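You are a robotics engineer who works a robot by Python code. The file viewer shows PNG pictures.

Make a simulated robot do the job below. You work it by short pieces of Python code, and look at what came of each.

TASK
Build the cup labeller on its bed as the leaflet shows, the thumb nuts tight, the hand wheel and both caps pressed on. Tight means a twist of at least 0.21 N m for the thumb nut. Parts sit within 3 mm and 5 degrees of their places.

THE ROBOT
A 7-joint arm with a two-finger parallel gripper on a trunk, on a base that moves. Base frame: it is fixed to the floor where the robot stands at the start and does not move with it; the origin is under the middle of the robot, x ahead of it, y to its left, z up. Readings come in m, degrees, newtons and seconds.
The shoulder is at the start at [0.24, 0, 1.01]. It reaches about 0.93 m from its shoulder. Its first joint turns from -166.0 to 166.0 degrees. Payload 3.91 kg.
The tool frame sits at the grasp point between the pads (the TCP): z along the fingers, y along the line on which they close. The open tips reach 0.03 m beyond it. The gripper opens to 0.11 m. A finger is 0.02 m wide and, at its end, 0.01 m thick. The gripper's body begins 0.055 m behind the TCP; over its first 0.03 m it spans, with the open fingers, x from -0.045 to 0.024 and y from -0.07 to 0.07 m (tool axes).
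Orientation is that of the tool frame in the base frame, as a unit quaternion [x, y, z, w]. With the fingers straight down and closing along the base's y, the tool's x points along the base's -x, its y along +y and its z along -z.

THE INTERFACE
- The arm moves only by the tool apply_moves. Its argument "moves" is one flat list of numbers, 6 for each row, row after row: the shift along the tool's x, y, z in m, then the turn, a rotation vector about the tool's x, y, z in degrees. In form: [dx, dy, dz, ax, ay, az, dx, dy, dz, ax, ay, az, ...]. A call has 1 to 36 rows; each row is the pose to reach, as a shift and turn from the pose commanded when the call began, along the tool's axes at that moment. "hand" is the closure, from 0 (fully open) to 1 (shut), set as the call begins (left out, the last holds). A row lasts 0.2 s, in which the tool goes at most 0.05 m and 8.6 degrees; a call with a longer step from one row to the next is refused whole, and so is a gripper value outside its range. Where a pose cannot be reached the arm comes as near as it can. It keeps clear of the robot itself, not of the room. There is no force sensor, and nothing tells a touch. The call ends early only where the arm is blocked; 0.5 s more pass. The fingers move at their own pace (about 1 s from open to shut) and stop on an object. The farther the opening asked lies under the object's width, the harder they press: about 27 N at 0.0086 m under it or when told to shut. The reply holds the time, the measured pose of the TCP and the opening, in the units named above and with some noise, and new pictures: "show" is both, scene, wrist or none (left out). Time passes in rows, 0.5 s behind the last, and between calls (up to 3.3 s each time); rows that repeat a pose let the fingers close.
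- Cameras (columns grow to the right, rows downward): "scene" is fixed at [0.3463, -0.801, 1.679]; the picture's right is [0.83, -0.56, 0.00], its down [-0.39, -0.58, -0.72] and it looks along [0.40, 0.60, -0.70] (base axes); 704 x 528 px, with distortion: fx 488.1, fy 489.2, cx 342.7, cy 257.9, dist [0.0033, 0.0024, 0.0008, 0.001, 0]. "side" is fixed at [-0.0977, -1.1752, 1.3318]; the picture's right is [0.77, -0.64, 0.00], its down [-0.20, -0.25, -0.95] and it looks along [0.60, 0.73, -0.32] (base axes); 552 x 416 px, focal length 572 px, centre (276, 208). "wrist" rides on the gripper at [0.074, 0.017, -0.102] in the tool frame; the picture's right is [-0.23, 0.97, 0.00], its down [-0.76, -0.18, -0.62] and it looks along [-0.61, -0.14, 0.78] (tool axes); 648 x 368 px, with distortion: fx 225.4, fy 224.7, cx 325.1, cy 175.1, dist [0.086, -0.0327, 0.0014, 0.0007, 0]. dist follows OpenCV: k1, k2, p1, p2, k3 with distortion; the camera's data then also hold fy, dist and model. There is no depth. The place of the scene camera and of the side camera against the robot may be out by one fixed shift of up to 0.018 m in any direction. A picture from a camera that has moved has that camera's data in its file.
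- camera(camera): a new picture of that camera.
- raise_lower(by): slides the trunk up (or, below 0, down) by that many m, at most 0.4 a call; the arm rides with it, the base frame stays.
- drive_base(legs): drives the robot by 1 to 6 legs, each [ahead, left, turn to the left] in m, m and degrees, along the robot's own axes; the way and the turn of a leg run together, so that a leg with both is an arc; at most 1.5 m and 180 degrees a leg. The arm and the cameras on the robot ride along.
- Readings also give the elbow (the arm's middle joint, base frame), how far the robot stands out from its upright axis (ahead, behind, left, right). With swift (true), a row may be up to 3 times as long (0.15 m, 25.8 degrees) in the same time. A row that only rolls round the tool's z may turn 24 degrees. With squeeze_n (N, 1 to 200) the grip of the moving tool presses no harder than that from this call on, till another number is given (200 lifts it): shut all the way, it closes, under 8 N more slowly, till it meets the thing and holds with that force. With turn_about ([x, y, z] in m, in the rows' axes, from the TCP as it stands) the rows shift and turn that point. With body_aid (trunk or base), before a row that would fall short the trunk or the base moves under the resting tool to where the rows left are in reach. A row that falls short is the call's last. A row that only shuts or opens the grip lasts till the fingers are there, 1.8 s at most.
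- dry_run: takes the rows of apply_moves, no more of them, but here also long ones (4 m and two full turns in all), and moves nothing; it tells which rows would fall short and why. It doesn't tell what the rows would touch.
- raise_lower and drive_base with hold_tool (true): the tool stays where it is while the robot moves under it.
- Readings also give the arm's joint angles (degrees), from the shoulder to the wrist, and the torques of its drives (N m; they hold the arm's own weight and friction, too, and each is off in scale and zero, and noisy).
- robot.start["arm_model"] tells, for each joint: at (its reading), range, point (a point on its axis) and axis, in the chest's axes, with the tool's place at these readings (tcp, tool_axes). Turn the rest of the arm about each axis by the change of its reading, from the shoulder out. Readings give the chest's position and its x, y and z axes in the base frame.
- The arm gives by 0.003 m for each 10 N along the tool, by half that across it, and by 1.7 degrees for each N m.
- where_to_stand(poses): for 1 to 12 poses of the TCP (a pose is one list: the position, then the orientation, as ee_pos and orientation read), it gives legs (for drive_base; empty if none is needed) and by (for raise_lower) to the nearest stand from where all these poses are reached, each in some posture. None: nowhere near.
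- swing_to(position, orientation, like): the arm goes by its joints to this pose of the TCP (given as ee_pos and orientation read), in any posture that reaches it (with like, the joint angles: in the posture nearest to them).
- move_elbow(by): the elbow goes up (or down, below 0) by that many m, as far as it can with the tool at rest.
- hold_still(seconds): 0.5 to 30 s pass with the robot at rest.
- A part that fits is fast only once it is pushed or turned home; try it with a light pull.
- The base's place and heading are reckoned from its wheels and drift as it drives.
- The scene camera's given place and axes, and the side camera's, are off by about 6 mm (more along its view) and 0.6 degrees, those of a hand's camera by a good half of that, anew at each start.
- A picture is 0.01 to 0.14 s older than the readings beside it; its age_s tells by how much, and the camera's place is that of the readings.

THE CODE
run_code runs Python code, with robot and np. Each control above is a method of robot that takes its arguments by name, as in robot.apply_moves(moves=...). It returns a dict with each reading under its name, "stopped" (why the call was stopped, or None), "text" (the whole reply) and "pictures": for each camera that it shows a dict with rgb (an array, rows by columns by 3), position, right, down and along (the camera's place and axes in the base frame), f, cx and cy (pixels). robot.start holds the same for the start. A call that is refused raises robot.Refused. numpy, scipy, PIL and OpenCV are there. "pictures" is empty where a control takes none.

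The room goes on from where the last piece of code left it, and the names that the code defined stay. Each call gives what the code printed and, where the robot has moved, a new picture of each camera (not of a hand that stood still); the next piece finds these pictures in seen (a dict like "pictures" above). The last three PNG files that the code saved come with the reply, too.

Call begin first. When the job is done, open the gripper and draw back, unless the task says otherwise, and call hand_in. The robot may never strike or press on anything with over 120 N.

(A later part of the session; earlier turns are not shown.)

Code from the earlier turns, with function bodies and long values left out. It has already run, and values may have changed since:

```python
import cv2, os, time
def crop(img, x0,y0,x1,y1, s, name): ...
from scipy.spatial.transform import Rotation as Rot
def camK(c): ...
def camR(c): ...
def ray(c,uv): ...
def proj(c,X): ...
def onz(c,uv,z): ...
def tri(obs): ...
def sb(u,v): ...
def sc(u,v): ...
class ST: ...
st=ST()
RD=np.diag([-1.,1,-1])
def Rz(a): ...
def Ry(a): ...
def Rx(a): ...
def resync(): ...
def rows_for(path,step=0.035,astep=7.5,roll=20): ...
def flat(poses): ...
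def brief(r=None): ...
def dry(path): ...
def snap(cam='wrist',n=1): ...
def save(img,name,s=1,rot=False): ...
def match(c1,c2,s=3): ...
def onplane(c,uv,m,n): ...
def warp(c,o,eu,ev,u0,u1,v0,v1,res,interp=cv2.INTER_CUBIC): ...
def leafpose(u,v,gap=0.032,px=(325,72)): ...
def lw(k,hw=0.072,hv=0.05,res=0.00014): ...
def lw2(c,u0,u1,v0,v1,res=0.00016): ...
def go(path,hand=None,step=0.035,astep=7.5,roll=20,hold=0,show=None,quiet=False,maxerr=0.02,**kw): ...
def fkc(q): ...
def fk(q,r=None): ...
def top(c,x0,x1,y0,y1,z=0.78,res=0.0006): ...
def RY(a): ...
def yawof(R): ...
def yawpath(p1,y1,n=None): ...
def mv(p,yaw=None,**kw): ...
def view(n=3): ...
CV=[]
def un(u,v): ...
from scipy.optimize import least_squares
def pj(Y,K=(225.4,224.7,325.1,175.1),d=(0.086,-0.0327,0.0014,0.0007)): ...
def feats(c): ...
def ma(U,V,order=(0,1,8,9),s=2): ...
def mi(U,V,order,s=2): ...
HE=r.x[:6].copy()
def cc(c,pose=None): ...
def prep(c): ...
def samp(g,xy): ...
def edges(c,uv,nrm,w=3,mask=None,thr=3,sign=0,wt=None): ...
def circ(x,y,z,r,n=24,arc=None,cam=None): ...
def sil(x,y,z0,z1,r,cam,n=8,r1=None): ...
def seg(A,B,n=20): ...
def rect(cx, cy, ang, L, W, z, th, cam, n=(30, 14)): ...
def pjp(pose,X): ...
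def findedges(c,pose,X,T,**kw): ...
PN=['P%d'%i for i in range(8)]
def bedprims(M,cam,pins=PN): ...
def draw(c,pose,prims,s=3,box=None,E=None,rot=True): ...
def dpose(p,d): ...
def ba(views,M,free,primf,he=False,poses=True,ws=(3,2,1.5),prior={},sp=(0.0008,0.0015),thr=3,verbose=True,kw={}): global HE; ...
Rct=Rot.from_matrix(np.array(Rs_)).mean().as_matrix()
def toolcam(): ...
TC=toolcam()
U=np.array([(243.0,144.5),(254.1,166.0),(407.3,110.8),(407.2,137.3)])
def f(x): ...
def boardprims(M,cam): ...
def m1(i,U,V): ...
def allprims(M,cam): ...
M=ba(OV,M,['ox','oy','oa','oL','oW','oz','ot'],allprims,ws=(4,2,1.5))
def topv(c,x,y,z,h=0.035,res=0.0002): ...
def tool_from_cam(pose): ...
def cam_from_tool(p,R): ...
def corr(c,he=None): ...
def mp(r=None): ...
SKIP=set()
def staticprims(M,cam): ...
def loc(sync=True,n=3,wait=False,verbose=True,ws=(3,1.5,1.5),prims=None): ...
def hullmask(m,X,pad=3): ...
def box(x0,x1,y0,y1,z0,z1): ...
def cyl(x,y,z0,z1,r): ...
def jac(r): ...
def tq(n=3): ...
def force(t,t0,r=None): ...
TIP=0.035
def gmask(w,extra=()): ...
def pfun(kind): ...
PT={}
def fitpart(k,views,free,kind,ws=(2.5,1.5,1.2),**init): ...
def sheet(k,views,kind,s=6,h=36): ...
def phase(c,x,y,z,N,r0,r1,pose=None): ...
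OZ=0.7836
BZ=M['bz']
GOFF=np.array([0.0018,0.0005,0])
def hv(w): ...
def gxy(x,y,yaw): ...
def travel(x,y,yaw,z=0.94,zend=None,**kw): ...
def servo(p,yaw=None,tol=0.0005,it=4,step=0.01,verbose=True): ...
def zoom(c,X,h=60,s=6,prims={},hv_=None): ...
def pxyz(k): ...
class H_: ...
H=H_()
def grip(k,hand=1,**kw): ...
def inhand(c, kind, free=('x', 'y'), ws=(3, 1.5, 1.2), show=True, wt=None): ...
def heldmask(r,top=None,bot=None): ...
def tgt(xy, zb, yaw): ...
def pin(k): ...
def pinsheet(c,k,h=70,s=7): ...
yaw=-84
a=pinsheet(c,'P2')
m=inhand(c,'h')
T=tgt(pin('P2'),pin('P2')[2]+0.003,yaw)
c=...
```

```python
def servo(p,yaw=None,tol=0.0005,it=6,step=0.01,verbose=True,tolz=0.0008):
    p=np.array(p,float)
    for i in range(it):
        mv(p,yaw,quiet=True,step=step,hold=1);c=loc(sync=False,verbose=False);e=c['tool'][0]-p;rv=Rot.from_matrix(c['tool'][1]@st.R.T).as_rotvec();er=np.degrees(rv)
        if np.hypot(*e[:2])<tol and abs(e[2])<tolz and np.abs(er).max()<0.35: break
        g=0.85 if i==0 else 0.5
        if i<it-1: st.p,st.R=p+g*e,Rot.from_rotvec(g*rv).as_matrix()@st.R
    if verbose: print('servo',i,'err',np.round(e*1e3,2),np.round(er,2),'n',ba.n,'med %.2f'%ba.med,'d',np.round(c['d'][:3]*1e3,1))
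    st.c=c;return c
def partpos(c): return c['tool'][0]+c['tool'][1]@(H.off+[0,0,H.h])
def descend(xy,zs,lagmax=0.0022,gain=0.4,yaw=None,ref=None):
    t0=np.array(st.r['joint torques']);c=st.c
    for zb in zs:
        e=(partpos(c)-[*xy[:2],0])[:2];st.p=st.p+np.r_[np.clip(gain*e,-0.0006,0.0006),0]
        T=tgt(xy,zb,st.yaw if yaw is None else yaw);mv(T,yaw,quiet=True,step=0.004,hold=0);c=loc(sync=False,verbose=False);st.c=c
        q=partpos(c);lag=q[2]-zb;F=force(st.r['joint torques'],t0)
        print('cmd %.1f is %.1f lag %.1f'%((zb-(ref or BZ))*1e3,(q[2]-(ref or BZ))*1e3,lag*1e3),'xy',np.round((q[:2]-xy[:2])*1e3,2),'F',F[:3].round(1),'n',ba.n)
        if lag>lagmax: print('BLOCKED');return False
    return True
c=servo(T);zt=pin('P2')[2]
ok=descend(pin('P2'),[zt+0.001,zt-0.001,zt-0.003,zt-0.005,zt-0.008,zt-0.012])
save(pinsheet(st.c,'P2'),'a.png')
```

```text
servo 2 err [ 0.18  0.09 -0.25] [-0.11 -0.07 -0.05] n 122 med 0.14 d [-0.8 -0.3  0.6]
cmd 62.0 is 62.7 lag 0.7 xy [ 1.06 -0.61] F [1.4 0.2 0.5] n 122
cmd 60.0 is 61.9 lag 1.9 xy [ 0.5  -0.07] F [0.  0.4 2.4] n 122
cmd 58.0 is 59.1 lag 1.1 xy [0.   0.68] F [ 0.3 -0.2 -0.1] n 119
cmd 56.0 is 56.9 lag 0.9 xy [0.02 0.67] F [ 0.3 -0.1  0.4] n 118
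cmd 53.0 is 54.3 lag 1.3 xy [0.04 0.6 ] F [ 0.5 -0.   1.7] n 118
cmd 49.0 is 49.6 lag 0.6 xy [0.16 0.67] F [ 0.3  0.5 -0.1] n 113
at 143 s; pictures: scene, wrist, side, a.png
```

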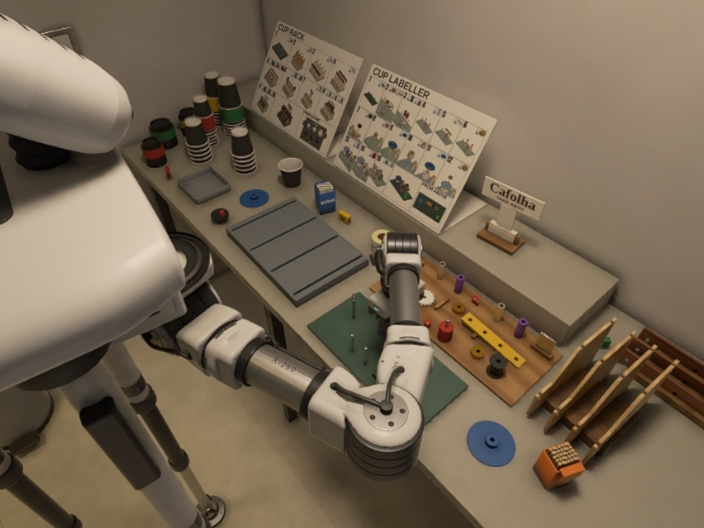

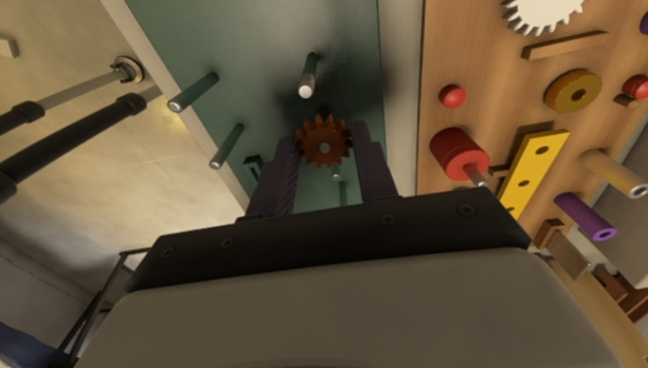

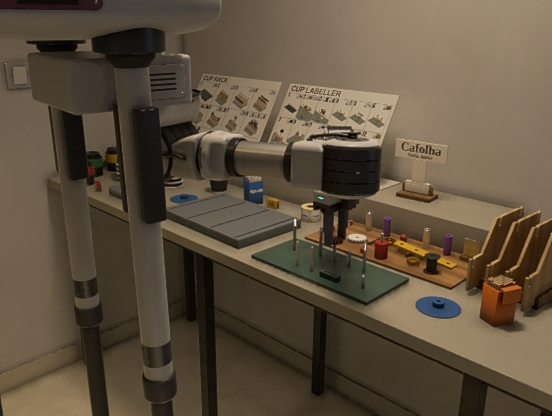

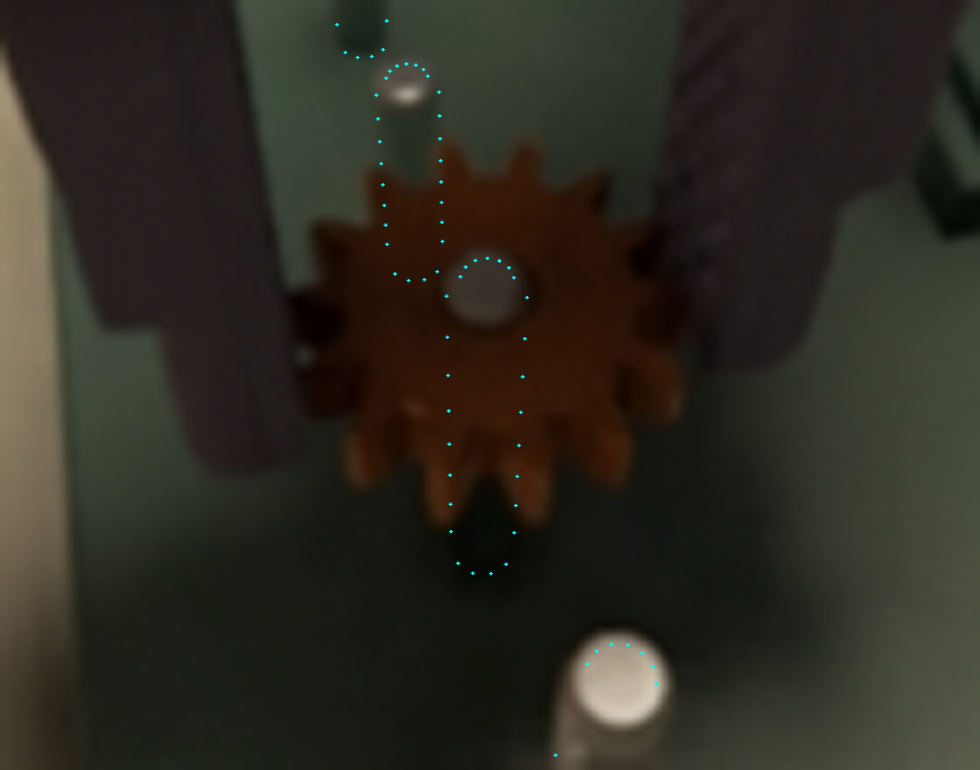

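```python
xy=pin('P2')[:2]+[0.0001,0.0007]
ok=descend(xy,BZ+np.array([0.042,0.034,0.026,0.018,0.010,0.004,0.001,-0.0005]),gain=0.3,lagmax=0.003)
def release(w,up=0.0,z=None):
    mv(st.p,hand=hv(w),hold=3,quiet=True);st.mask=gmask(st.r['width']);H.m=None
    if z: mv([st.p[0],st.p[1],z],step=0.015,quiet=True)
    brief()
if ok:
    release(0.050,z=0.86);c=loc()
    fitpart('og',[c],['x','y'],'h',x=M['P2x'],y=M['P2y'],z=BZ+0.01);print(phase(c,M['P2x'],M['P2y'],BZ+0.01,14,0.0158,0.0178))
    save(pinsheet(c,'P2'),'a.png')
```

```text
cmd 42.0 is 41.0 lag -1.0 xy [ 0.17 -0.17] F [ 0.6 -0.2  0.3] n 114
cmd 34.0 is 33.5 lag -0.5 xy [ 0.05 -0.14] F [ 1.6 -0.9  0.1] n 110
cmd 26.0 is 25.5 lag -0.5 xy [-0.17  0.41] F [ 1.9 -1.  -0.7] n 107
cmd 18.0 is 17.2 lag -0.8 xy [-0.09  0.33] F [ 1.2 -1.4 -0.1] n 110
cmd 10.0 is 9.9 lag -0.1 xy [-0.22  0.34] F [ 1.8 -1.2 -0.5] n 109
cmd 4.0 is 5.3 lag 1.3 xy [0.39 0.87] F [ 2.2 -1.6  0.4] n 102
cmd 1.0 is 2.2 lag 1.2 xy [0.48 0.85] F [ 0.5 -2.3  2.7] n 102
cmd -0.5 is 1.9 lag 2.4 xy [0.45 0.83] F [ 1.1 -1.9  5.7] n 99
t 151.3 p [ 0.7811 -0.3357  0.8578] err mm [ 1.1 -1.1 -2.2] deg [-0.1  0.1 -0.1] w 0.0497 q [72.2, 91.9, -96.7, 125.7, -92.5, 83.6, -43.1] 
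loc [ 0.7811 -0.335   0.8593] vs cmd mm [ 1.16 -0.36 -0.66] deg [-0.17  0.01  0.03] n 133 med 0.18 sd [0.11 0.16 0.14] d [ 0.1 -1.5  0.6]
og n 12 med px 0.17 x=0.7801(0.15) y=-0.3322(0.13)
(np.float64(-6.5198456859191865), np.float64(6.538305354406054))
at 151 s; pictures: scene, wrist, side, a.png
```

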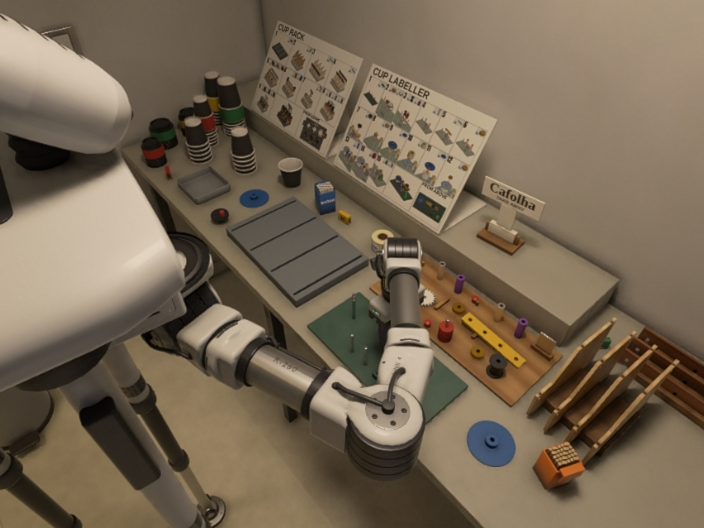

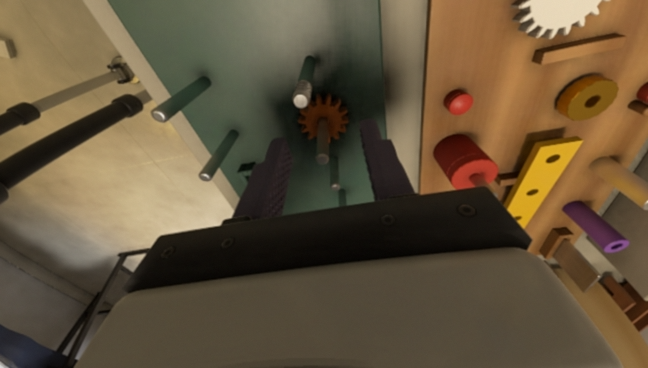

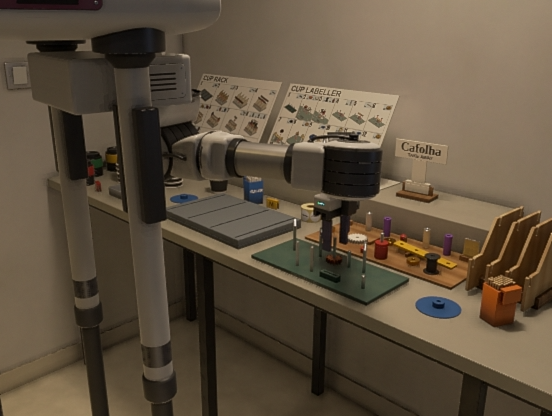

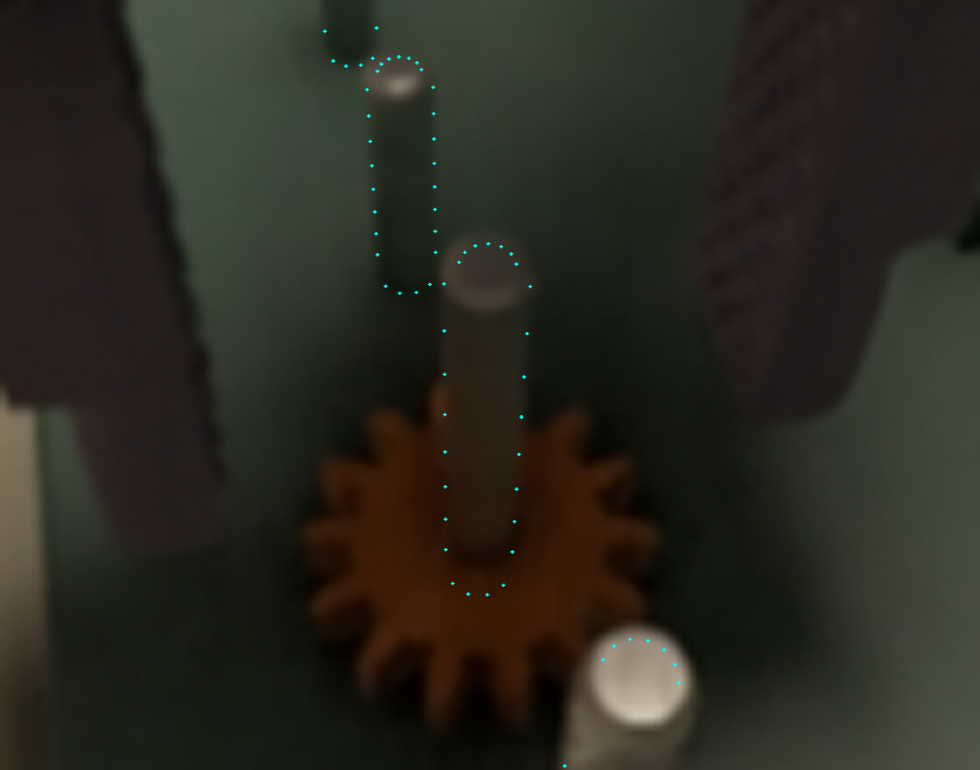

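```python
def ba(views,M,free,primf,he=False,poses=True,ws=(3,2,1.5),prior={},sp=(0.0008,0.0015),thr=3,verbose=True,kw={},M0=None,its=5):
    global HE,TC
    m=dict(M);M0=M0 or dict(M);nv=len(views);nf=len(free);h=HE.copy();ng=nf+6*he;N=ng+6*nv*poses
    D=np.array([c.get('d',np.zeros(6)) for c in views],float)
    def pose(i,h,d):
        c=views[i]
        return dpose(corr(c,h),d) if poses else (c.get('pose') or corr(c))
    def pts(m,cam,i): return np.vstack([a for a,b in primf(dict(m,_v=views[i]),cam).values()])
    for w in ws:
        EE=[]
        for i,c in enumerate(views):
            p=pose(i,h,D[i]);pr=primf(dict(m,_v=c),p[0]);o=[findedges(c,p,*pr[k],**{'w':w,'thr':thr,**kw.get(k,{})}) for k in pr]
            EE.append([np.concatenate([a[j] for a in o]) for j in range(3)])
        for it in range(its):
            A=np.zeros((N,N));b=np.zeros(N);allr=[]
            for i,(e,n,ok) in enumerate(EE):
                if not ok.any(): continue
                p=pose(i,h,D[i]);X=pts(m,p[0],i)[ok];e=e[ok];n=n[ok]
                rf=lambda p,X:((pjp(p,X)-e)*n).sum(1)
                r0=rf(p,X);J=np.zeros((len(r0),N));eps=1e-6
                for j,k in enumerate(free): J[:,j]=(rf(p,pts({**m,k:m[k]+eps},p[0],i)[ok])-r0)/eps
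                for j in range(6):
                    dd=np.eye(6)[j]*eps
                    if he: J[:,nf+j]=(rf(pose(i,h+dd,D[i]),X)-r0)/eps
                    if poses: J[:,ng+6*i+j]=(rf(pose(i,h,D[i]+dd),X)-r0)/eps
                W=1/0.3**2/(1+(r0/0.3)**2);A+=J.T@(W[:,None]*J);b-=J.T@(W*r0);allr.append(r0)
            pv=np.r_[[prior.get(k,0.02) for k in free],[0.004]*3*he,[0.007]*3*he,np.tile([sp[0]]*3+[sp[1]]*3,nv*poses)]
            px=np.r_[[m[k]-M0[k] for k in free],h if he else [],D.ravel() if poses else []]
            A+=np.diag(1/pv**2);b-=px/pv**2;dx=np.linalg.solve(A,b)
            for j,k in enumerate(free): m[k]+=dx[j]
            if he: h=h+dx[nf:ng]
            if poses: D=D+dx[ng:].reshape(nv,6)
    sd=np.sqrt(np.diag(np.linalg.inv(A)));allr=np.concatenate(allr) if allr else np.zeros(1)
    if he: HE=h.copy();TC=toolcam()
    for i,c in enumerate(views):
        if poses: c['pose']=pose(i,h,D[i]);c['d']=D[i].copy()
        c['E']=EE[i][0][EE[i][2]]
    ba.sd=sd;ba.n=len(allr);ba.med=np.median(np.abs(allr))
    if verbose: print('n',ba.n,'med px %.2f'%ba.med,' '.join('%s=%.4f(%.2f)'%(k,m[k],s*1e3) for k,s in zip(free,sd)))
    return m
NV=[]
mv([st.p[0],st.p[1],0.93],quiet=True)
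mv(st.p,hand=0,hold=3,quiet=True);st.mask=None
for x,y,z,yw in [(0.74,-0.40,0.905,-84),(0.85,-0.30,0.89,-84),(0.90,-0.30,0.89,-174),(0.90,-0.42,0.89,-174),(0.93,-0.42,0.89,-264),(0.93,-0.28,0.89,-264),(0.85,-0.35,1.02,-174),(0.88,-0.35,1.02,-84),(0.88,-0.35,1.02,0),(0.96,-0.36,0.885,0),(0.96,-0.48,0.885,0),(0.95,-0.24,0.885,0)]:
    if abs(yw-st.yaw)>5 and st.p[2]<0.92: mv([st.p[0],st.p[1],0.92],quiet=True)
    mv([x,y,max(z,0.92)],yw,quiet=True);mv([x,y,z],quiet=True,hold=1);c=loc(sync=True);NV.append(c)
mv([st.p[0],st.p[1],0.93])
```

```text
loc [ 0.7386 -0.3999  0.9043] vs cmd mm [-1.37  0.13 -0.67] deg [0.26 0.22 0.02] n 139 med 0.12 sd [0.14 0.16 0.15] d [-0.7 -0.3 -0.5]
loc [ 0.8465 -0.2988  0.8919] vs cmd mm [-3.47  1.19  1.94] deg [-0.03  0.03  0.08] n 171 med 0.14 sd [0.13 0.16 0.11] d [ 0.9 -0.2  2.2]
loc [ 0.9037 -0.3016  0.8882] vs cmd mm [ 3.68 -1.6  -1.82] deg [ 0.05 -0.13 -0.13] n 74 med 0.20 sd [0.27 0.38 0.18] d [ 0.2 -0.3  1.1]
loc [ 0.8981 -0.4196  0.8902] vs cmd mm [-1.9   0.44  0.25] deg [ 0.15 -0.12 -0.12] n 103 med 0.17 sd [0.25 0.28 0.18] d [-0.5  1.5 -0.1]
loc [ 0.9326 -0.4179  0.889 ] vs cmd mm [ 2.6   2.12 -1.03] deg [-0.32  0.37  0.28] n 135 med 0.12 sd [0.15 0.17 0.13] d [ 1.8  1.6 -0.1]
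loc [ 0.9289 -0.281   0.8904] vs cmd mm [-1.14 -0.98  0.42] deg [ 0.12  0.01 -0.14] n 107 med 0.17 sd [0.17 0.17 0.14] d [0.5 1.2 0.3]
loc [ 0.8527 -0.3502  1.0201] vs cmd mm [ 2.65 -0.24  0.07] deg [-0.2  -0.33  0.03] n 243 med 0.16 sd [0.31 0.34 0.24] d [-0.4  0.7 -0.5]
loc [ 0.8775 -0.3507  1.0213] vs cmd mm [-2.45 -0.65  1.33] deg [0.09 0.28 0.01] n 209 med 0.14 sd [0.31 0.3  0.2 ] d [-0.5  0.5  0.3]
loc [ 0.88   -0.35    1.0197] vs cmd mm [ 0.02 -0.03 -0.3 ] deg [ 0.37 -0.22 -0.1 ] n 95 med 0.15 sd [0.34 0.46 0.2 ] d [-0.4 -0.3 -0.6]
loc [ 0.9602 -0.3634  0.8838] vs cmd mm [ 0.25 -3.37 -1.21] deg [-0.12 -0.03 -0.08] n 40 med 0.08 sd [0.28 0.45 0.25] d [-0.1  0.1  0.7]
loc [ 0.9616 -0.4777  0.8837] vs cmd mm [ 1.64  2.32 -1.34] deg [-0.1  -0.03 -0.08] n 30 med 0.10 sd [0.28 0.36 0.28] d [0.4 1.  0.1]
loc [ 0.9477 -0.238   0.8861] vs cmd mm [-2.27  2.02  1.06] deg [-0.24 -0.15  0.38] n 52 med 0.16 sd [0.3  0.27 0.26] d [0.4 0.9 0.6]
t 188.8 p [ 0.9483 -0.2398  0.9297] err mm [ 0.6 -1.8 -0.3] deg [ 0.2  0.3 -0.1] w 0.1101 q [42.7, 95.0, -88.6, 91.3, -84.7, 91.4, -131.9]
at 189 s; pictures: scene, wrist, side
```

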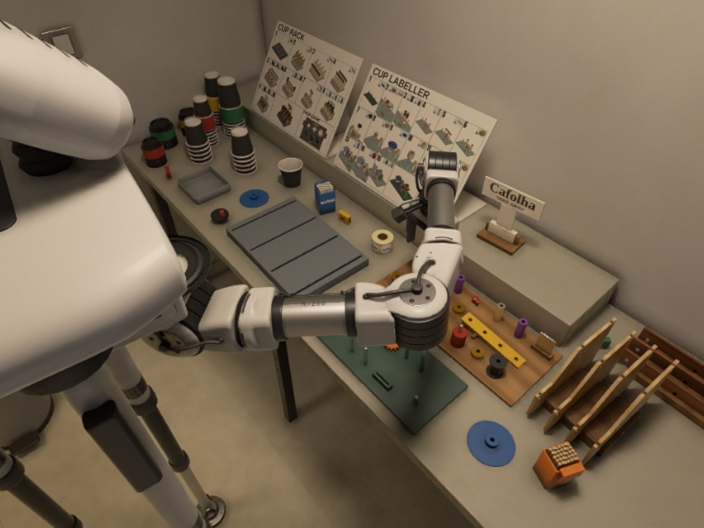

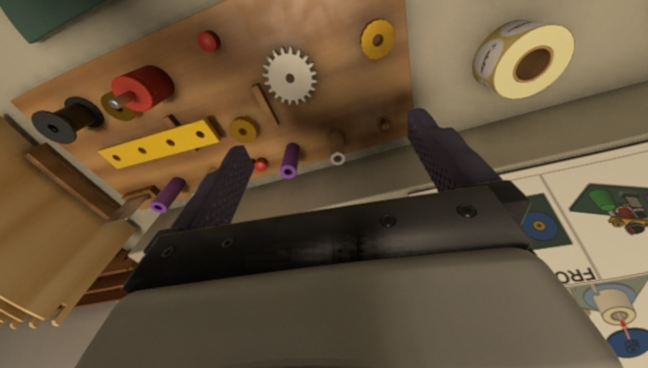

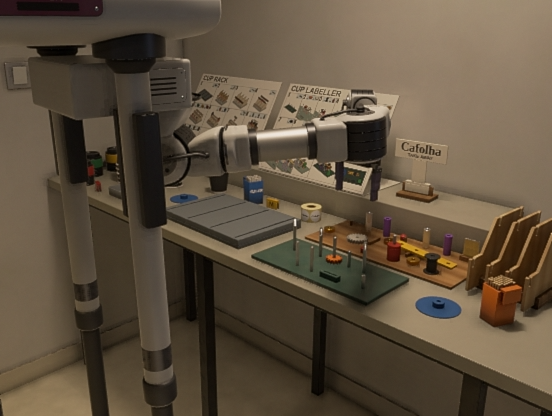

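```python
ims=[topv(c,0.90,-0.40,0.8224,0.07,0.0005) for c in NV]
save(np.vstack([np.hstack(ims[:6]),np.hstack(ims[6:])]),'a.png')
for l in st.log[-34:]:
    r=l[2];print(r['t'],l[0],r['ee_pos'],r['elbow'],r['chest position'])
```

```text
148.5 [ 0.78   -0.3346  0.8238] [0.7805, -0.3332, 0.8236] [0.5413, -0.5979, 1.0871] [0.2965, -0.2631, 1.0986]
148.9 [ 0.78   -0.3346  0.8223] [0.7805, -0.3332, 0.8236] [0.5413, -0.5979, 1.0871] [0.2963, -0.2631, 1.0987]
150.3 [ 0.78   -0.3346  0.8223] [0.7798, -0.3347, 0.8225] [0.5386, -0.5979, 1.0869] [0.2965, -0.2631, 1.0986]
151.3 [ 0.78   -0.3346  0.86  ] [0.7811, -0.3357, 0.8578] [0.536, -0.5965, 1.1065] [0.2965, -0.2631, 1.0986]
152.3 [ 0.7811 -0.335   0.93  ] [0.7775, -0.3352, 0.9306] [0.5325, -0.5991, 1.1379] [0.2972, -0.2633, 1.107]
154.1 [ 0.7811 -0.335   0.93  ] [0.7776, -0.3352, 0.9303] [0.5325, -0.5991, 1.1379] [0.2973, -0.2634, 1.107]
155.2 [ 0.74 -0.4   0.92] [0.7379, -0.3998, 0.9199] [0.4521, -0.623, 1.1351] [0.2973, -0.2634, 1.107]
155.7 [ 0.74  -0.4    0.905] [0.7374, -0.3999, 0.903] [0.4532, -0.618, 1.1234] [0.2974, -0.2634, 1.107]
157.2 [ 0.85 -0.3   0.92] [0.8476, -0.3004, 0.9199] [0.6002, -0.5598, 1.1315] [0.2972, -0.2634, 1.107]
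158.0 [ 0.85 -0.3   0.89] [0.8467, -0.2995, 0.8913] [0.6013, -0.5619, 1.1146] [0.2973, -0.2639, 1.1019]
158.6 [ 0.8465 -0.2988  0.92  ] [0.8483, -0.2985, 0.9198] [0.6027, -0.5613, 1.1306] [0.2973, -0.2639, 1.1018]
161.3 [ 0.9  -0.3   0.92] [0.9037, -0.3033, 0.918] [0.6289, -0.5393, 1.14] [0.2974, -0.2622, 1.1046]
162.1 [ 0.9  -0.3   0.89] [0.905, -0.3026, 0.8883] [0.6329, -0.5417, 1.1288] [0.2972, -0.2622, 1.1047]
163.2 [ 0.9  -0.42  0.92] [0.8975, -0.4205, 0.9215] [0.5754, -0.5788, 1.1427] [0.2973, -0.2623, 1.1046]
164.0 [ 0.9  -0.42  0.89] [0.8987, -0.4208, 0.8903] [0.5767, -0.5772, 1.1282] [0.2972, -0.2621, 1.1047]
164.8 [ 0.8981 -0.4196  0.92  ] [0.8996, -0.4185, 0.9222] [0.5777, -0.5724, 1.1415] [0.2973, -0.2622, 1.1046]
167.6 [ 0.93 -0.42  0.92] [0.9321, -0.4197, 0.92] [0.5997, -0.5565, 1.1589] [0.2974, -0.2622, 1.1046]
168.3 [ 0.93 -0.42  0.89] [0.9319, -0.4186, 0.8893] [0.6035, -0.5595, 1.1394] [0.2978, -0.2627, 1.1032]
169.8 [ 0.93 -0.28  0.92] [0.9286, -0.2809, 0.921] [0.6535, -0.5137, 1.1584] [0.298, -0.2628, 1.1031]
170.6 [ 0.93 -0.28  0.89] [0.9286, -0.2832, 0.89] [0.6535, -0.5153, 1.1451] [0.2978, -0.2627, 1.1031]
171.2 [ 0.9289 -0.281   0.92  ] [0.9272, -0.2838, 0.9204] [0.6511, -0.5179, 1.1604] [0.2981, -0.2628, 1.103]
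174.0 [ 0.85 -0.35  1.02] [0.8514, -0.3511, 1.0213] [0.573, -0.5718, 1.1813] [0.2986, -0.2638, 1.1015]
174.5 [ 0.85 -0.35  1.02] [0.8517, -0.351, 1.021] [0.573, -0.5718, 1.1813] [0.2987, -0.2637, 1.1015]
177.3 [ 0.88 -0.35  1.02] [0.8766, -0.3515, 1.0219] [0.593, -0.5641, 1.1602] [0.2967, -0.2621, 1.0993]
177.7 [ 0.88 -0.35  1.02] [0.8765, -0.3515, 1.0218] [0.593, -0.5641, 1.1602] [0.2967, -0.2621, 1.0993]
180.5 [ 0.88 -0.35  1.02] [0.8806, -0.3506, 1.0208] [0.5931, -0.5646, 1.1642] [0.2982, -0.2636, 1.101]
181.0 [ 0.88 -0.35  1.02] [0.8804, -0.3506, 1.0209] [0.5931, -0.5646, 1.1642] [0.2981, -0.2636, 1.101]
182.3 [ 0.96 -0.36  0.92] [0.9601, -0.363, 0.9208] [0.6403, -0.5322, 1.1166] [0.2981, -0.2636, 1.101]
183.2 [ 0.96  -0.36   0.885] [0.9597, -0.3624, 0.8836] [0.64, -0.5325, 1.096] [0.2981, -0.2636, 1.101]
184.4 [ 0.96 -0.48  0.92] [0.9593, -0.4794, 0.9195] [0.6057, -0.5612, 1.1155] [0.2981, -0.2637, 1.101]
185.3 [ 0.96  -0.48   0.885] [0.9603, -0.4793, 0.8832] [0.6071, -0.5607, 1.0981] [0.2982, -0.2636, 1.101]
187.2 [ 0.95 -0.24  0.92] [0.9479, -0.2386, 0.9208] [0.6839, -0.4836, 1.1191] [0.2982, -0.2644, 1.0908]
188.0 [ 0.95  -0.24   0.885] [0.9468, -0.2383, 0.8861] [0.6829, -0.4879, 1.1016] [0.2983, -0.2642, 1.0908]
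188.8 [ 0.9477 -0.238   0.93  ] [0.9483, -0.2398, 0.9297] [0.6845, -0.485, 1.1231] [0.2981, -0.2642, 1.0908]
at 189 s; pictures: a.png
```

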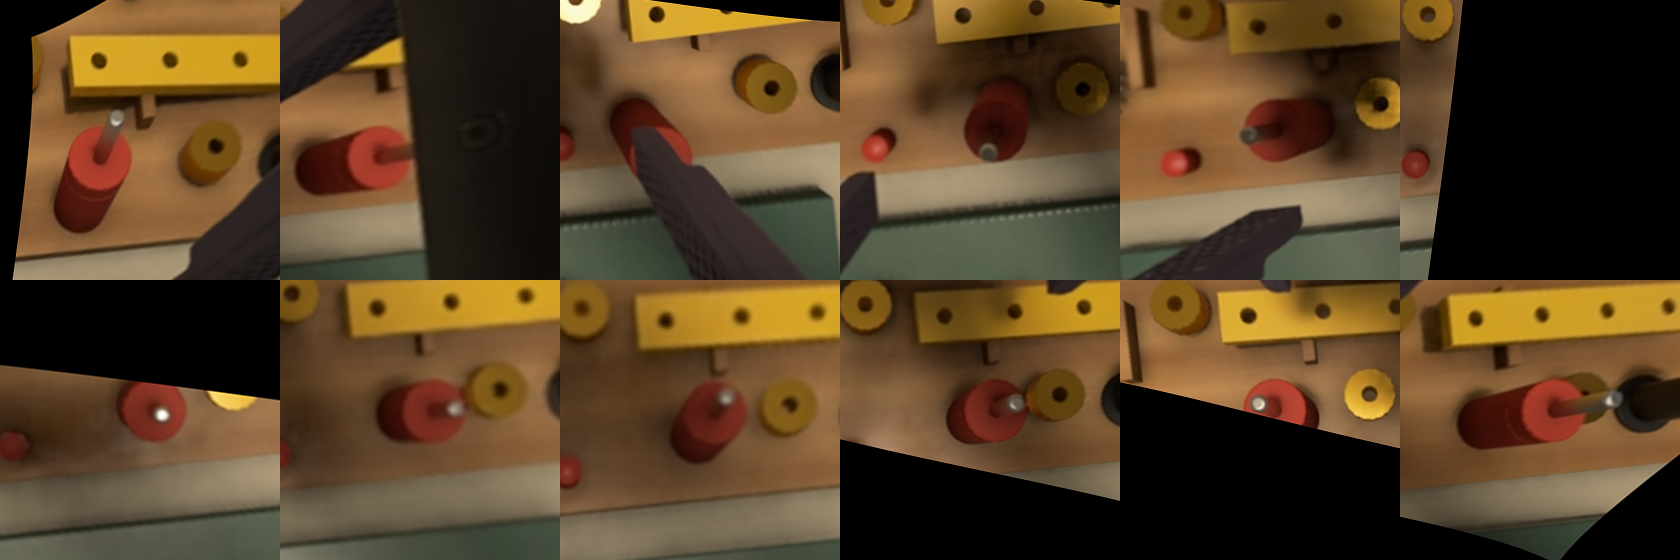

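```python
for c in CV+NV: c['key']=id(c)
PT['rr0']=dict(PT['rr'])
PT['rr'].update(x=0.905,y=-0.4075)
fitpart('rr',[NV[i] for i in (3,4,7,8,9,11)],['x','y','z','r','H'],'osb',ws=(4,2,1.5))
KIND=dict(wg='h',nA='hob',nB='hob',nC='hob',u1='hosb',u2='hosb',s1='hosb',s2='hosb',sp='hob',rr='osb',rr0='osb')
J=dict(M)
for k in KIND:
    for a,v in PT[k].items(): J[k+'.'+a]=v
for i,c in enumerate(CV+NV): c['late']=i>=len(CV)+3
def jprims(m,cam):
    o={k:v for k,v in allprims(m,cam).items() if not(k[0]=='P' and k[2]=='t')}
    for k,kind in KIND.items():
        if k==('rr0' if m['_v']['late'] else 'rr'): continue
        mm={a:m[k+'.'+a] for a in PT[k]}
        if k[0] in 'nusr': mm['H']=mm['z']-m['oz']
        for a,v in pfun(kind)(mm,cam).items(): o[k+a]=v
    return o
free=[k for k in J if not(k[0]=='P' and k[2]=='z') and k!='tr' and not k.endswith('.H') and not (k.endswith('.rh') and k[:2]=='rr')]
t0=time.time();HE_old=HE.copy()
J=ba(CV+NV,J,free,jprims,he=True,ws=(2,1.5,1.2),its=3);print(time.time()-t0)
print('he tool',Rct@HE[:3]*1e3,np.degrees(HE[3:]))
save(np.vstack([draw(c,c['pose'],jprims(dict(J,_v=c),c['pose'][0]),2.6) for c in (NV[9],NV[4],NV[2])]),'a.png')
```

```text
rr n 346 med px 0.26 x=0.9050(0.03) y=-0.4075(0.04) z=0.8218(0.07) r=0.0157(0.02) H=0.0390(0.15)
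n 12557 med px 0.16 bx=0.7510(0.20) by=-0.3397(0.21) ba=0.1023(1.39) bL=0.3381(0.46) bW=0.1589(0.22) bz=0.7868(3.24) bt=0.0098(0.16) pr=0.0038(0.01) ox=0.9558(0.22) oy=-0.3616(0.23) oa=0.1026(1.39) oL=0.4177(0.56) oW=0.1826(0.25) oz=0.7836(3.24) ot=0.0011(0.10) P0x=0.7540(0.25) P0y=-0.2241(0.25) P1x=0.7760(0.19) P1y=-0.2921(0.19) P2x=0.7804(0.18) P2y=-0.3338(0.18) P3x=0.7847(0.18) P3y=-0.3766(0.18) P4x=0.7890(0.21) P4y=-0.4183(0.20) P5x=0.6982(0.26) P5y=-0.2971(0.26) P6x=0.7026(0.24) P6y=-0.3399(0.25) P7x=0.7292(0.29) P7y=-0.4706(0.29) wg.x=0.9273(0.22) wg.y=-0.2712(0.21) wg.z=0.7929(3.24) wg.rh=0.0042(0.02) nA.x=0.9140(0.28) nA.y=-0.1839(0.28) nA.z=0.7967(3.24) nA.rh=0.0043(0.02) nA.r=0.0148(0.03) nB.x=0.9701(0.23) nB.y=-0.3417(0.23) nB.z=0.7969(3.24) nB.rh=0.0044(0.02) nB.r=0.0147(0.03) nC.x=0.9176(0.25) nC.y=-0.4550(0.24) nC.z=0.7967(3.24) nC.rh=0.0043(0.02) nC.r=0.0147(0.02) u1.x=1.0118(0.28) u1.y=-0.2969(0.28) u1.z=0.8328(3.24) u1.rh=0.0042(0.02) u1.r=0.0093(0.02) u2.x=1.0295(0.35) u2.y=-0.4697(0.35) u2.z=0.8328(3.24) u2.rh=0.0040(0.03) u2.r=0.0092(0.02) s1.x=1.0058(0.30) s1.y=-0.2393(0.30) s1.z=0.8338(3.24) s1.rh=0.0042(0.03) s1.r=0.0079(0.02) s2.x=1.0235(0.31) s2.y=-0.4121(0.31) s2.z=0.8338(3.24) s2.rh=0.0041(0.03) s2.r=0.0080(0.02) sp.x=0.9167(0.30) sp.y=-0.5061(0.29) sp.z=0.8227(3.24) sp.rh=0.0043(0.02) sp.r=0.0177(0.03) rr.x=0.9047(0.20) rr.y=-0.4077(0.20) rr.z=0.8224(3.24) rr.r=0.0158(0.03) rr0.x=0.8913(0.18) rr0.y=-0.3805(0.18) rr0.z=0.8225(3.24) rr0.r=0.0158(0.02)
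68.67286157608032
he tool [ 3.7605  2.3526 -0.334 ] [-0.2215 -0.0856 -0.3926]
at 189 s; pictures: a.png
```

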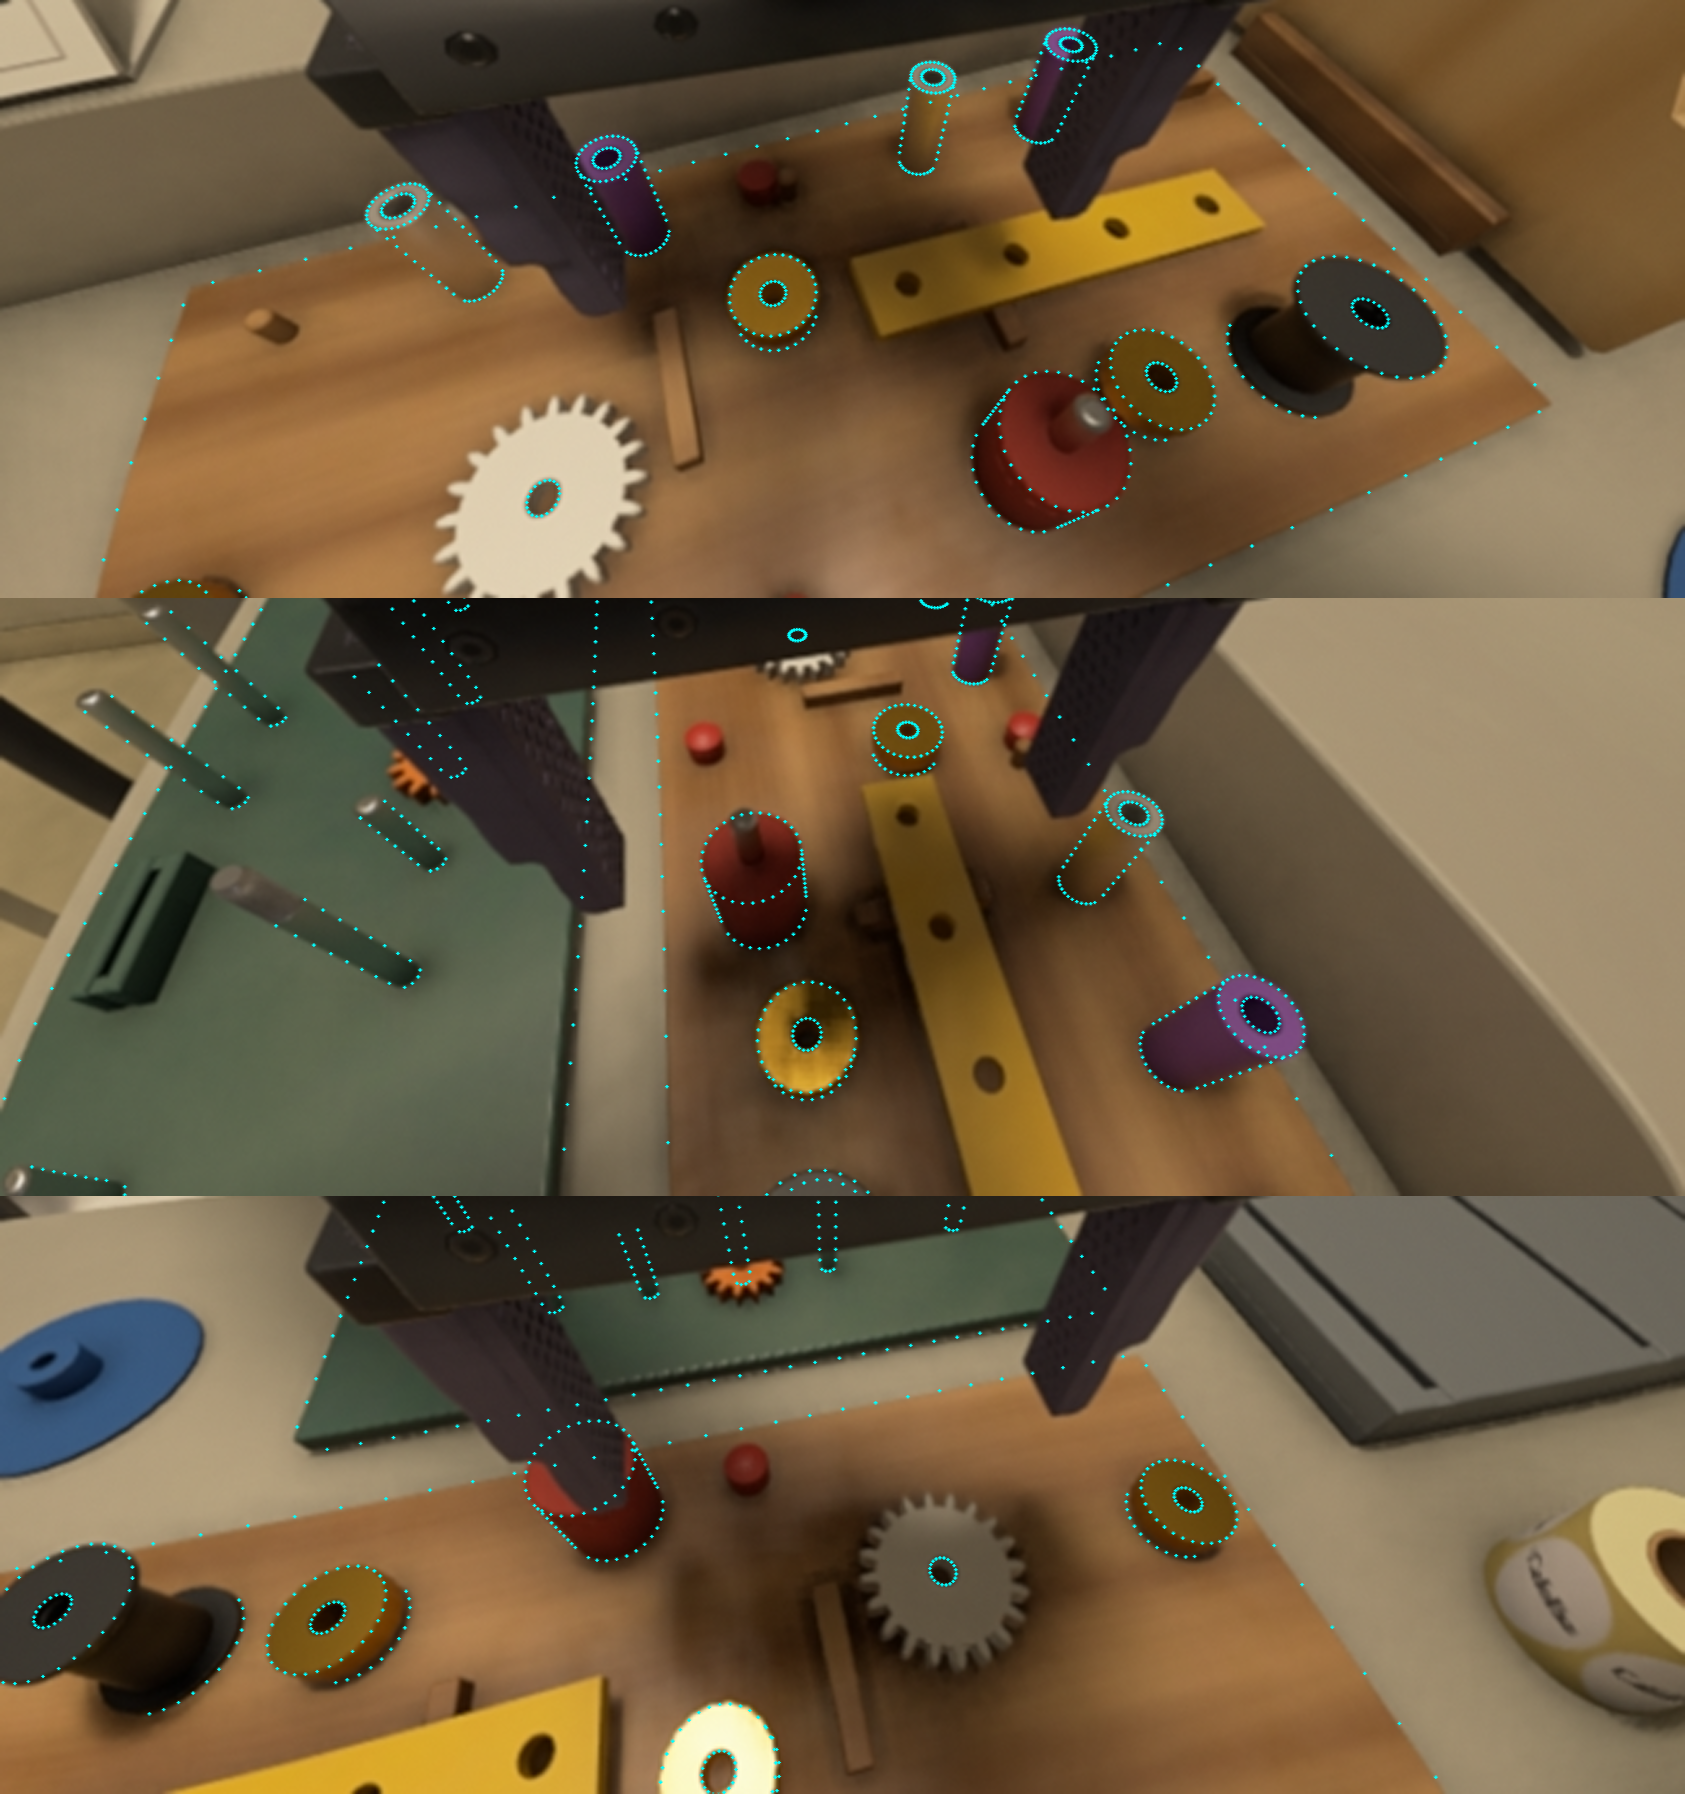

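```python
for k in M: M[k]=J[k]
for k in KIND:
    for a in PT[k]: PT[k][a]=J[k+'.'+a]
BZ=M['bz'];OZ=0.7830
for k in PN: M[k+'z']=BZ+dict(P0=.084,P1=.074,P2=.061,P3=.040,P4=.074,P5=.060,P6=.060,P7=.030)[k]
for k in KIND:
    if 'H' in PT[k]: PT[k]['H']=PT[k]['z']-OZ
def f(x):
    X=np.array([[x[0]+x[3],x[1]-0.0549,x[2]],[x[0]-x[3],x[1]-0.0549,x[2]],[x[0]+x[3],x[1]+0.0549,x[2]],[x[0]-x[3],x[1]+0.0549,x[2]]])
    return (pjp(TC,X)-U).ravel()
r=least_squares(f,[0,0,0.03,0.01]);print(r.x*1e3,r.fun)
GOFF=np.array([r.x[0],r.x[1],0]);TIP=0.0343
ONBOARD=['wg','nA','nB','nC','u1','u2','s1','s2','sp','rr']
SKIP|={'P2b'}
def staticprims(M,cam):
    o={k:v for k,v in allprims(M,cam).items() if k not in SKIP and k[:2] not in SKIP and not (k[0]=='P' and k[2]=='t')}
    for k in ONBOARD:
        for a,v in pfun(KIND[k].replace('b',''))(PT[k],cam).items(): o[k+a]=v
    return o
def approach(k,yaw,w,ztip,kind=None,z=0.94,hover=0.004,top=None):
    kind=kind or KIND[k]
    if k in ONBOARD: ONBOARD.remove(k)
    m=PT[k];old=np.array([m['x'],m['y']]);top=top or m['z']
    travel(*gxy(m['x'],m['y'],yaw),yaw,z=z,zend=top+TIP+0.025,hand=hv(w));st.mask=gmask(st.r['width'])
    c=loc();m=fitpart(k,[c],['x','y'],kind)
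    assert np.hypot(m['x']-old[0],m['y']-old[1])<0.002 and ba.med<0.5,'part moved?'
    c=servo([*gxy(m['x'],m['y'],yaw),top+TIP+hover],tol=0.0008);m=fitpart(k,[c],['x','y'],kind)
    save(zoom(c,pxyz(k),90,5,pfun(kind)(m,c['pose'][0]),60),'a.png')
    c=servo([*gxy(m['x'],m['y'],yaw),ztip+TIP],tol=0.0007,step=0.006);return c
print([np.round(phase(NV[i],*pxyz('wg'),20,0.023,0.0255),1) for i in (2,7,8,9,11)],[np.round(phase(NV[i],M['P2x'],M['P2y'],BZ+0.0105,14,0.0158,0.0178),1) for i in (0,1,6,7)])
yaw=-1.4+9-18*3   # a gap faces each pad
c=approach('wg',yaw,0.068,OZ+0.002)
c=grip('wg');inhand(c,'h',('x','y','rh'))
mv(st.p+[0,0,0.025],step=0.01);c=loc();m=inhand(c,'h',('x','y','rh'));print(phase(H.d,m['x'],m['y'],m['z'],20,0.023,0.0255))
save(zoom(H.d,[m['x'],m['y'],m['z']],70,6,pfun('h')(m,None),50),'b.png')
```

```text
[ 1.6484  0.3946 32.0671  9.3859] [-0.1826  0.1204  0.2282  0.039   0.0252 -0.0173 -0.0568 -0.1321]
[array([-1.7, 10.7]), array([-1.8,  4.2]), array([-1.5, 11.6]), array([-1.4, 27.2]), array([-1.4, 18.7])] [array([-5.6,  9.4]), array([-6.3, 16.6]), array([-6.5,  9.3]), array([-6.6, 14.5])]
t 192.5 p [ 0.9281 -0.2738  0.8521] err mm [-0.1 -1.2 -0.1] deg [ 0.2  0.1 -0.1] w 0.0675 q [48.6, 91.3, -96.1, 96.6, -89.2, 83.7, -86.1] 
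loc [ 0.9283 -0.2739  0.852 ] vs cmd mm [ 0.07 -1.29 -0.13] deg [ 0.23  0.09 -0.26] n 231 med 0.19 sd [0.14 0.09 0.08] d [-0.   1.1 -0.8]
wg n 20 med px 0.19 x=0.9272(0.09) y=-0.2712(0.10)
servo 1 err [-0.31 -0.46  0.36] [-0.05  0.04 -0.03] n 129 med 0.22 d [-0.4  0.3  1. ]
wg n 18 med px 0.41 x=0.9270(0.12) y=-0.2714(0.11)
servo 1 err [ 0.22  0.36 -0.05] [ 0.05  0.1  -0.01] n 111 med 0.20 d [-0.6 -0.5  0.5]
grip w 0.0527 top dz in tool 0.0267 tool [ 0.9278 -0.2726  0.8195]
n 18 med px 0.28 x=-0.0013(0.09) y=0.0000(0.10) rh=0.0047(0.07)
t 199.0 p [ 0.9276 -0.2726  0.8438] err mm [-0.3  0.3 -0.5] deg [-0.2 -0.1 -0. ] w 0.0527 q [48.4, 91.7, -96.3, 96.8, -89.1, 83.6, -86.0] 
loc [ 0.9281 -0.2726  0.8444] vs cmd mm [0.2  0.25 0.11] deg [-0.19 -0.14 -0.02] n 211 med 0.20 sd [0.13 0.08 0.08] d [-0.3 -0.7 -0.5]
n 17 med px 0.17 x=-0.0014(0.09) y=-0.0004(0.12) rh=0.0045(0.07)
(np.float64(8.664928093696748), np.float64(7.729544422364764))
at 199 s; pictures: scene, wrist, side, a.png, b.png
```

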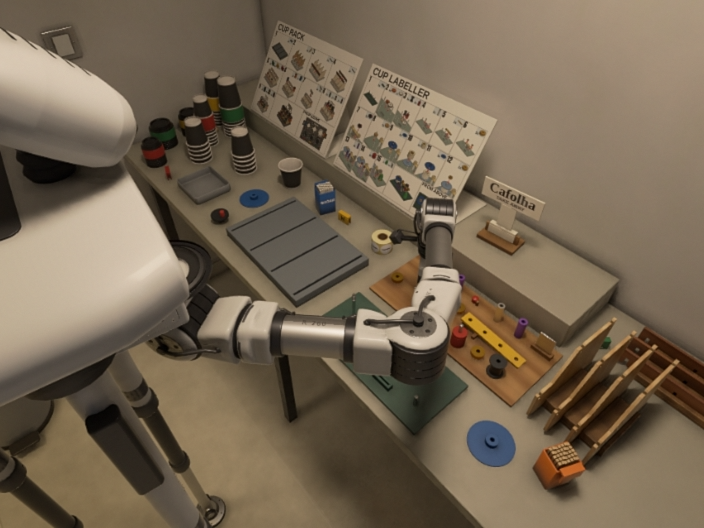

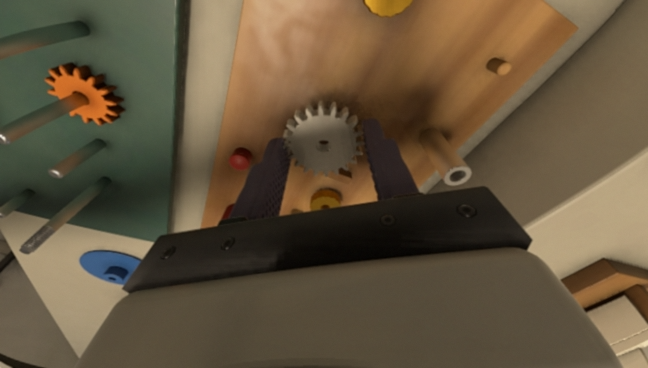

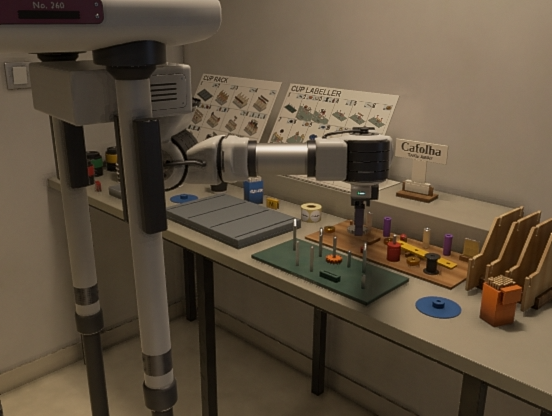

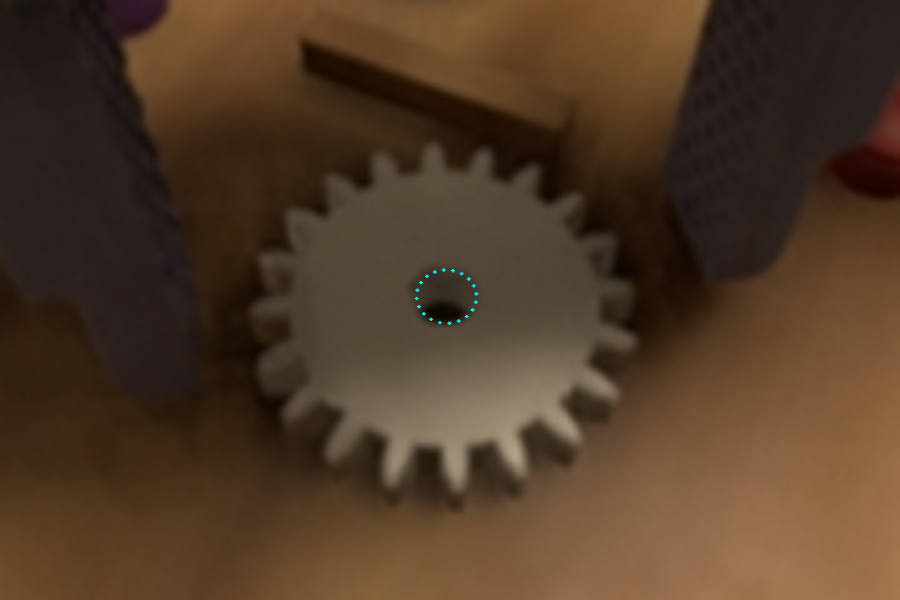

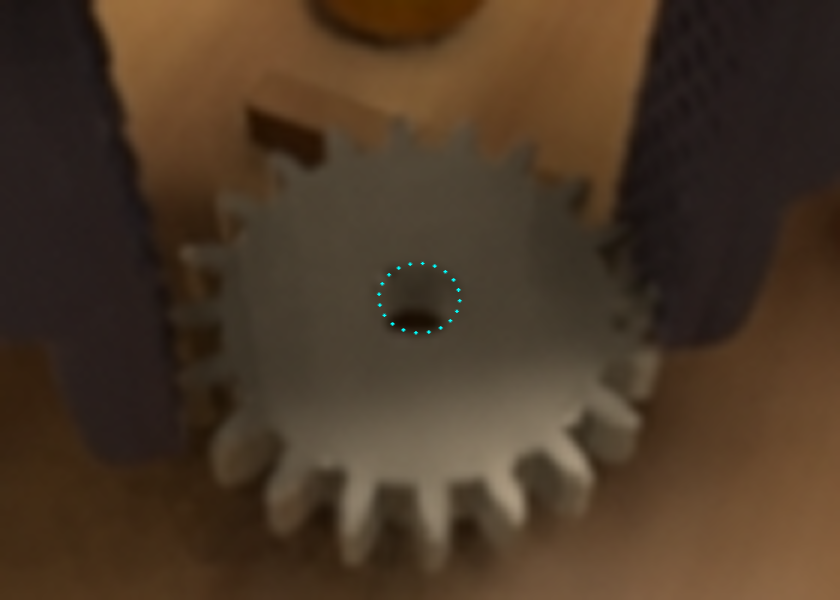

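```python
def over(k,yaw,r,kind,z=0.94,hov=0.003,free=('x','y')):
    heldmask(r);P_=pin(k);T=tgt(P_,P_[2]+0.02,yaw)
    travel(T[0],T[1],yaw,z=max(z,T[2]),zend=T[2]);c=loc();m=inhand(c,kind,free)
    c=servo(tgt(P_,P_[2]+hov,yaw));m=inhand(c,kind,free);print('part',np.round((partpos(c)-P_)*1e3,2));return c
H.h=0.010
c=over('P3',-84.5,0.029,'h');print(H.off,phase(H.d,H.m['x'],H.m['y'],H.m['z'],20,0.023,0.0255))
zt=pin('P3')[2]
ok=descend(pin('P3'),zt+np.array([0.001,-0.001,-0.003,-0.005,-0.008,-0.012]),lagmax=0.003)
save(pinsheet(st.c,'P3'),'a.png')
```

```text
t 203.2 p [ 0.7856 -0.3803  0.8811] err mm [ 0.3 -2.3 -2.3] deg [ 0.3 -0.2  0.3] w 0.0527 q [77.6, 96.6, -92.9, 123.3, -86.0, 83.7, -51.1] 
loc [ 0.7855 -0.3791  0.8808] vs cmd mm [ 0.29 -1.1  -2.63] deg [ 0.24 -0.13  0.29] n 322 med 0.16 sd [0.09 0.09 0.07] d [-0.1 -0.3  0.1]
n 20 med px 0.24 x=-0.0017(0.09) y=0.0002(0.09)
servo 1 err [-0.25 -0.27  0.25] [-0.19  0.1  -0.22] n 292 med 0.14 d [-0.1 -1.1  0.1]
n 20 med px 0.27 x=-0.0016(0.09) y=0.0002(0.09)
part [-0.27 -0.47  3.25]
[0.0016 0.0002 0.0267] (np.float64(8.07693892514857), np.float64(4.316702909100357))
cmd 41.0 is 41.5 lag 0.5 xy [-0.63 -0.27] F [-0.9 -0.2 -0.6] n 281
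cmd 39.0 is 39.5 lag 0.5 xy [0.03 0.62] F [-0.8 -0.1 -1.1] n 278
cmd 37.0 is 38.1 lag 1.1 xy [0.04 0.69] F [ 1.7 -1.2 -0.9] n 267
cmd 35.0 is 36.9 lag 1.9 xy [-0.18  0.62] F [-0.2 -0.5 -0. ] n 263
cmd 32.0 is 33.5 lag 1.5 xy [0.27 0.18] F [-1.7 -0.3 -1.1] n 234
cmd 28.0 is 29.7 lag 1.7 xy [-0.42 -0.08] F [-0.4 -0.1 -1.5] n 211
at 208 s; pictures: scene, wrist, side, a.png
```

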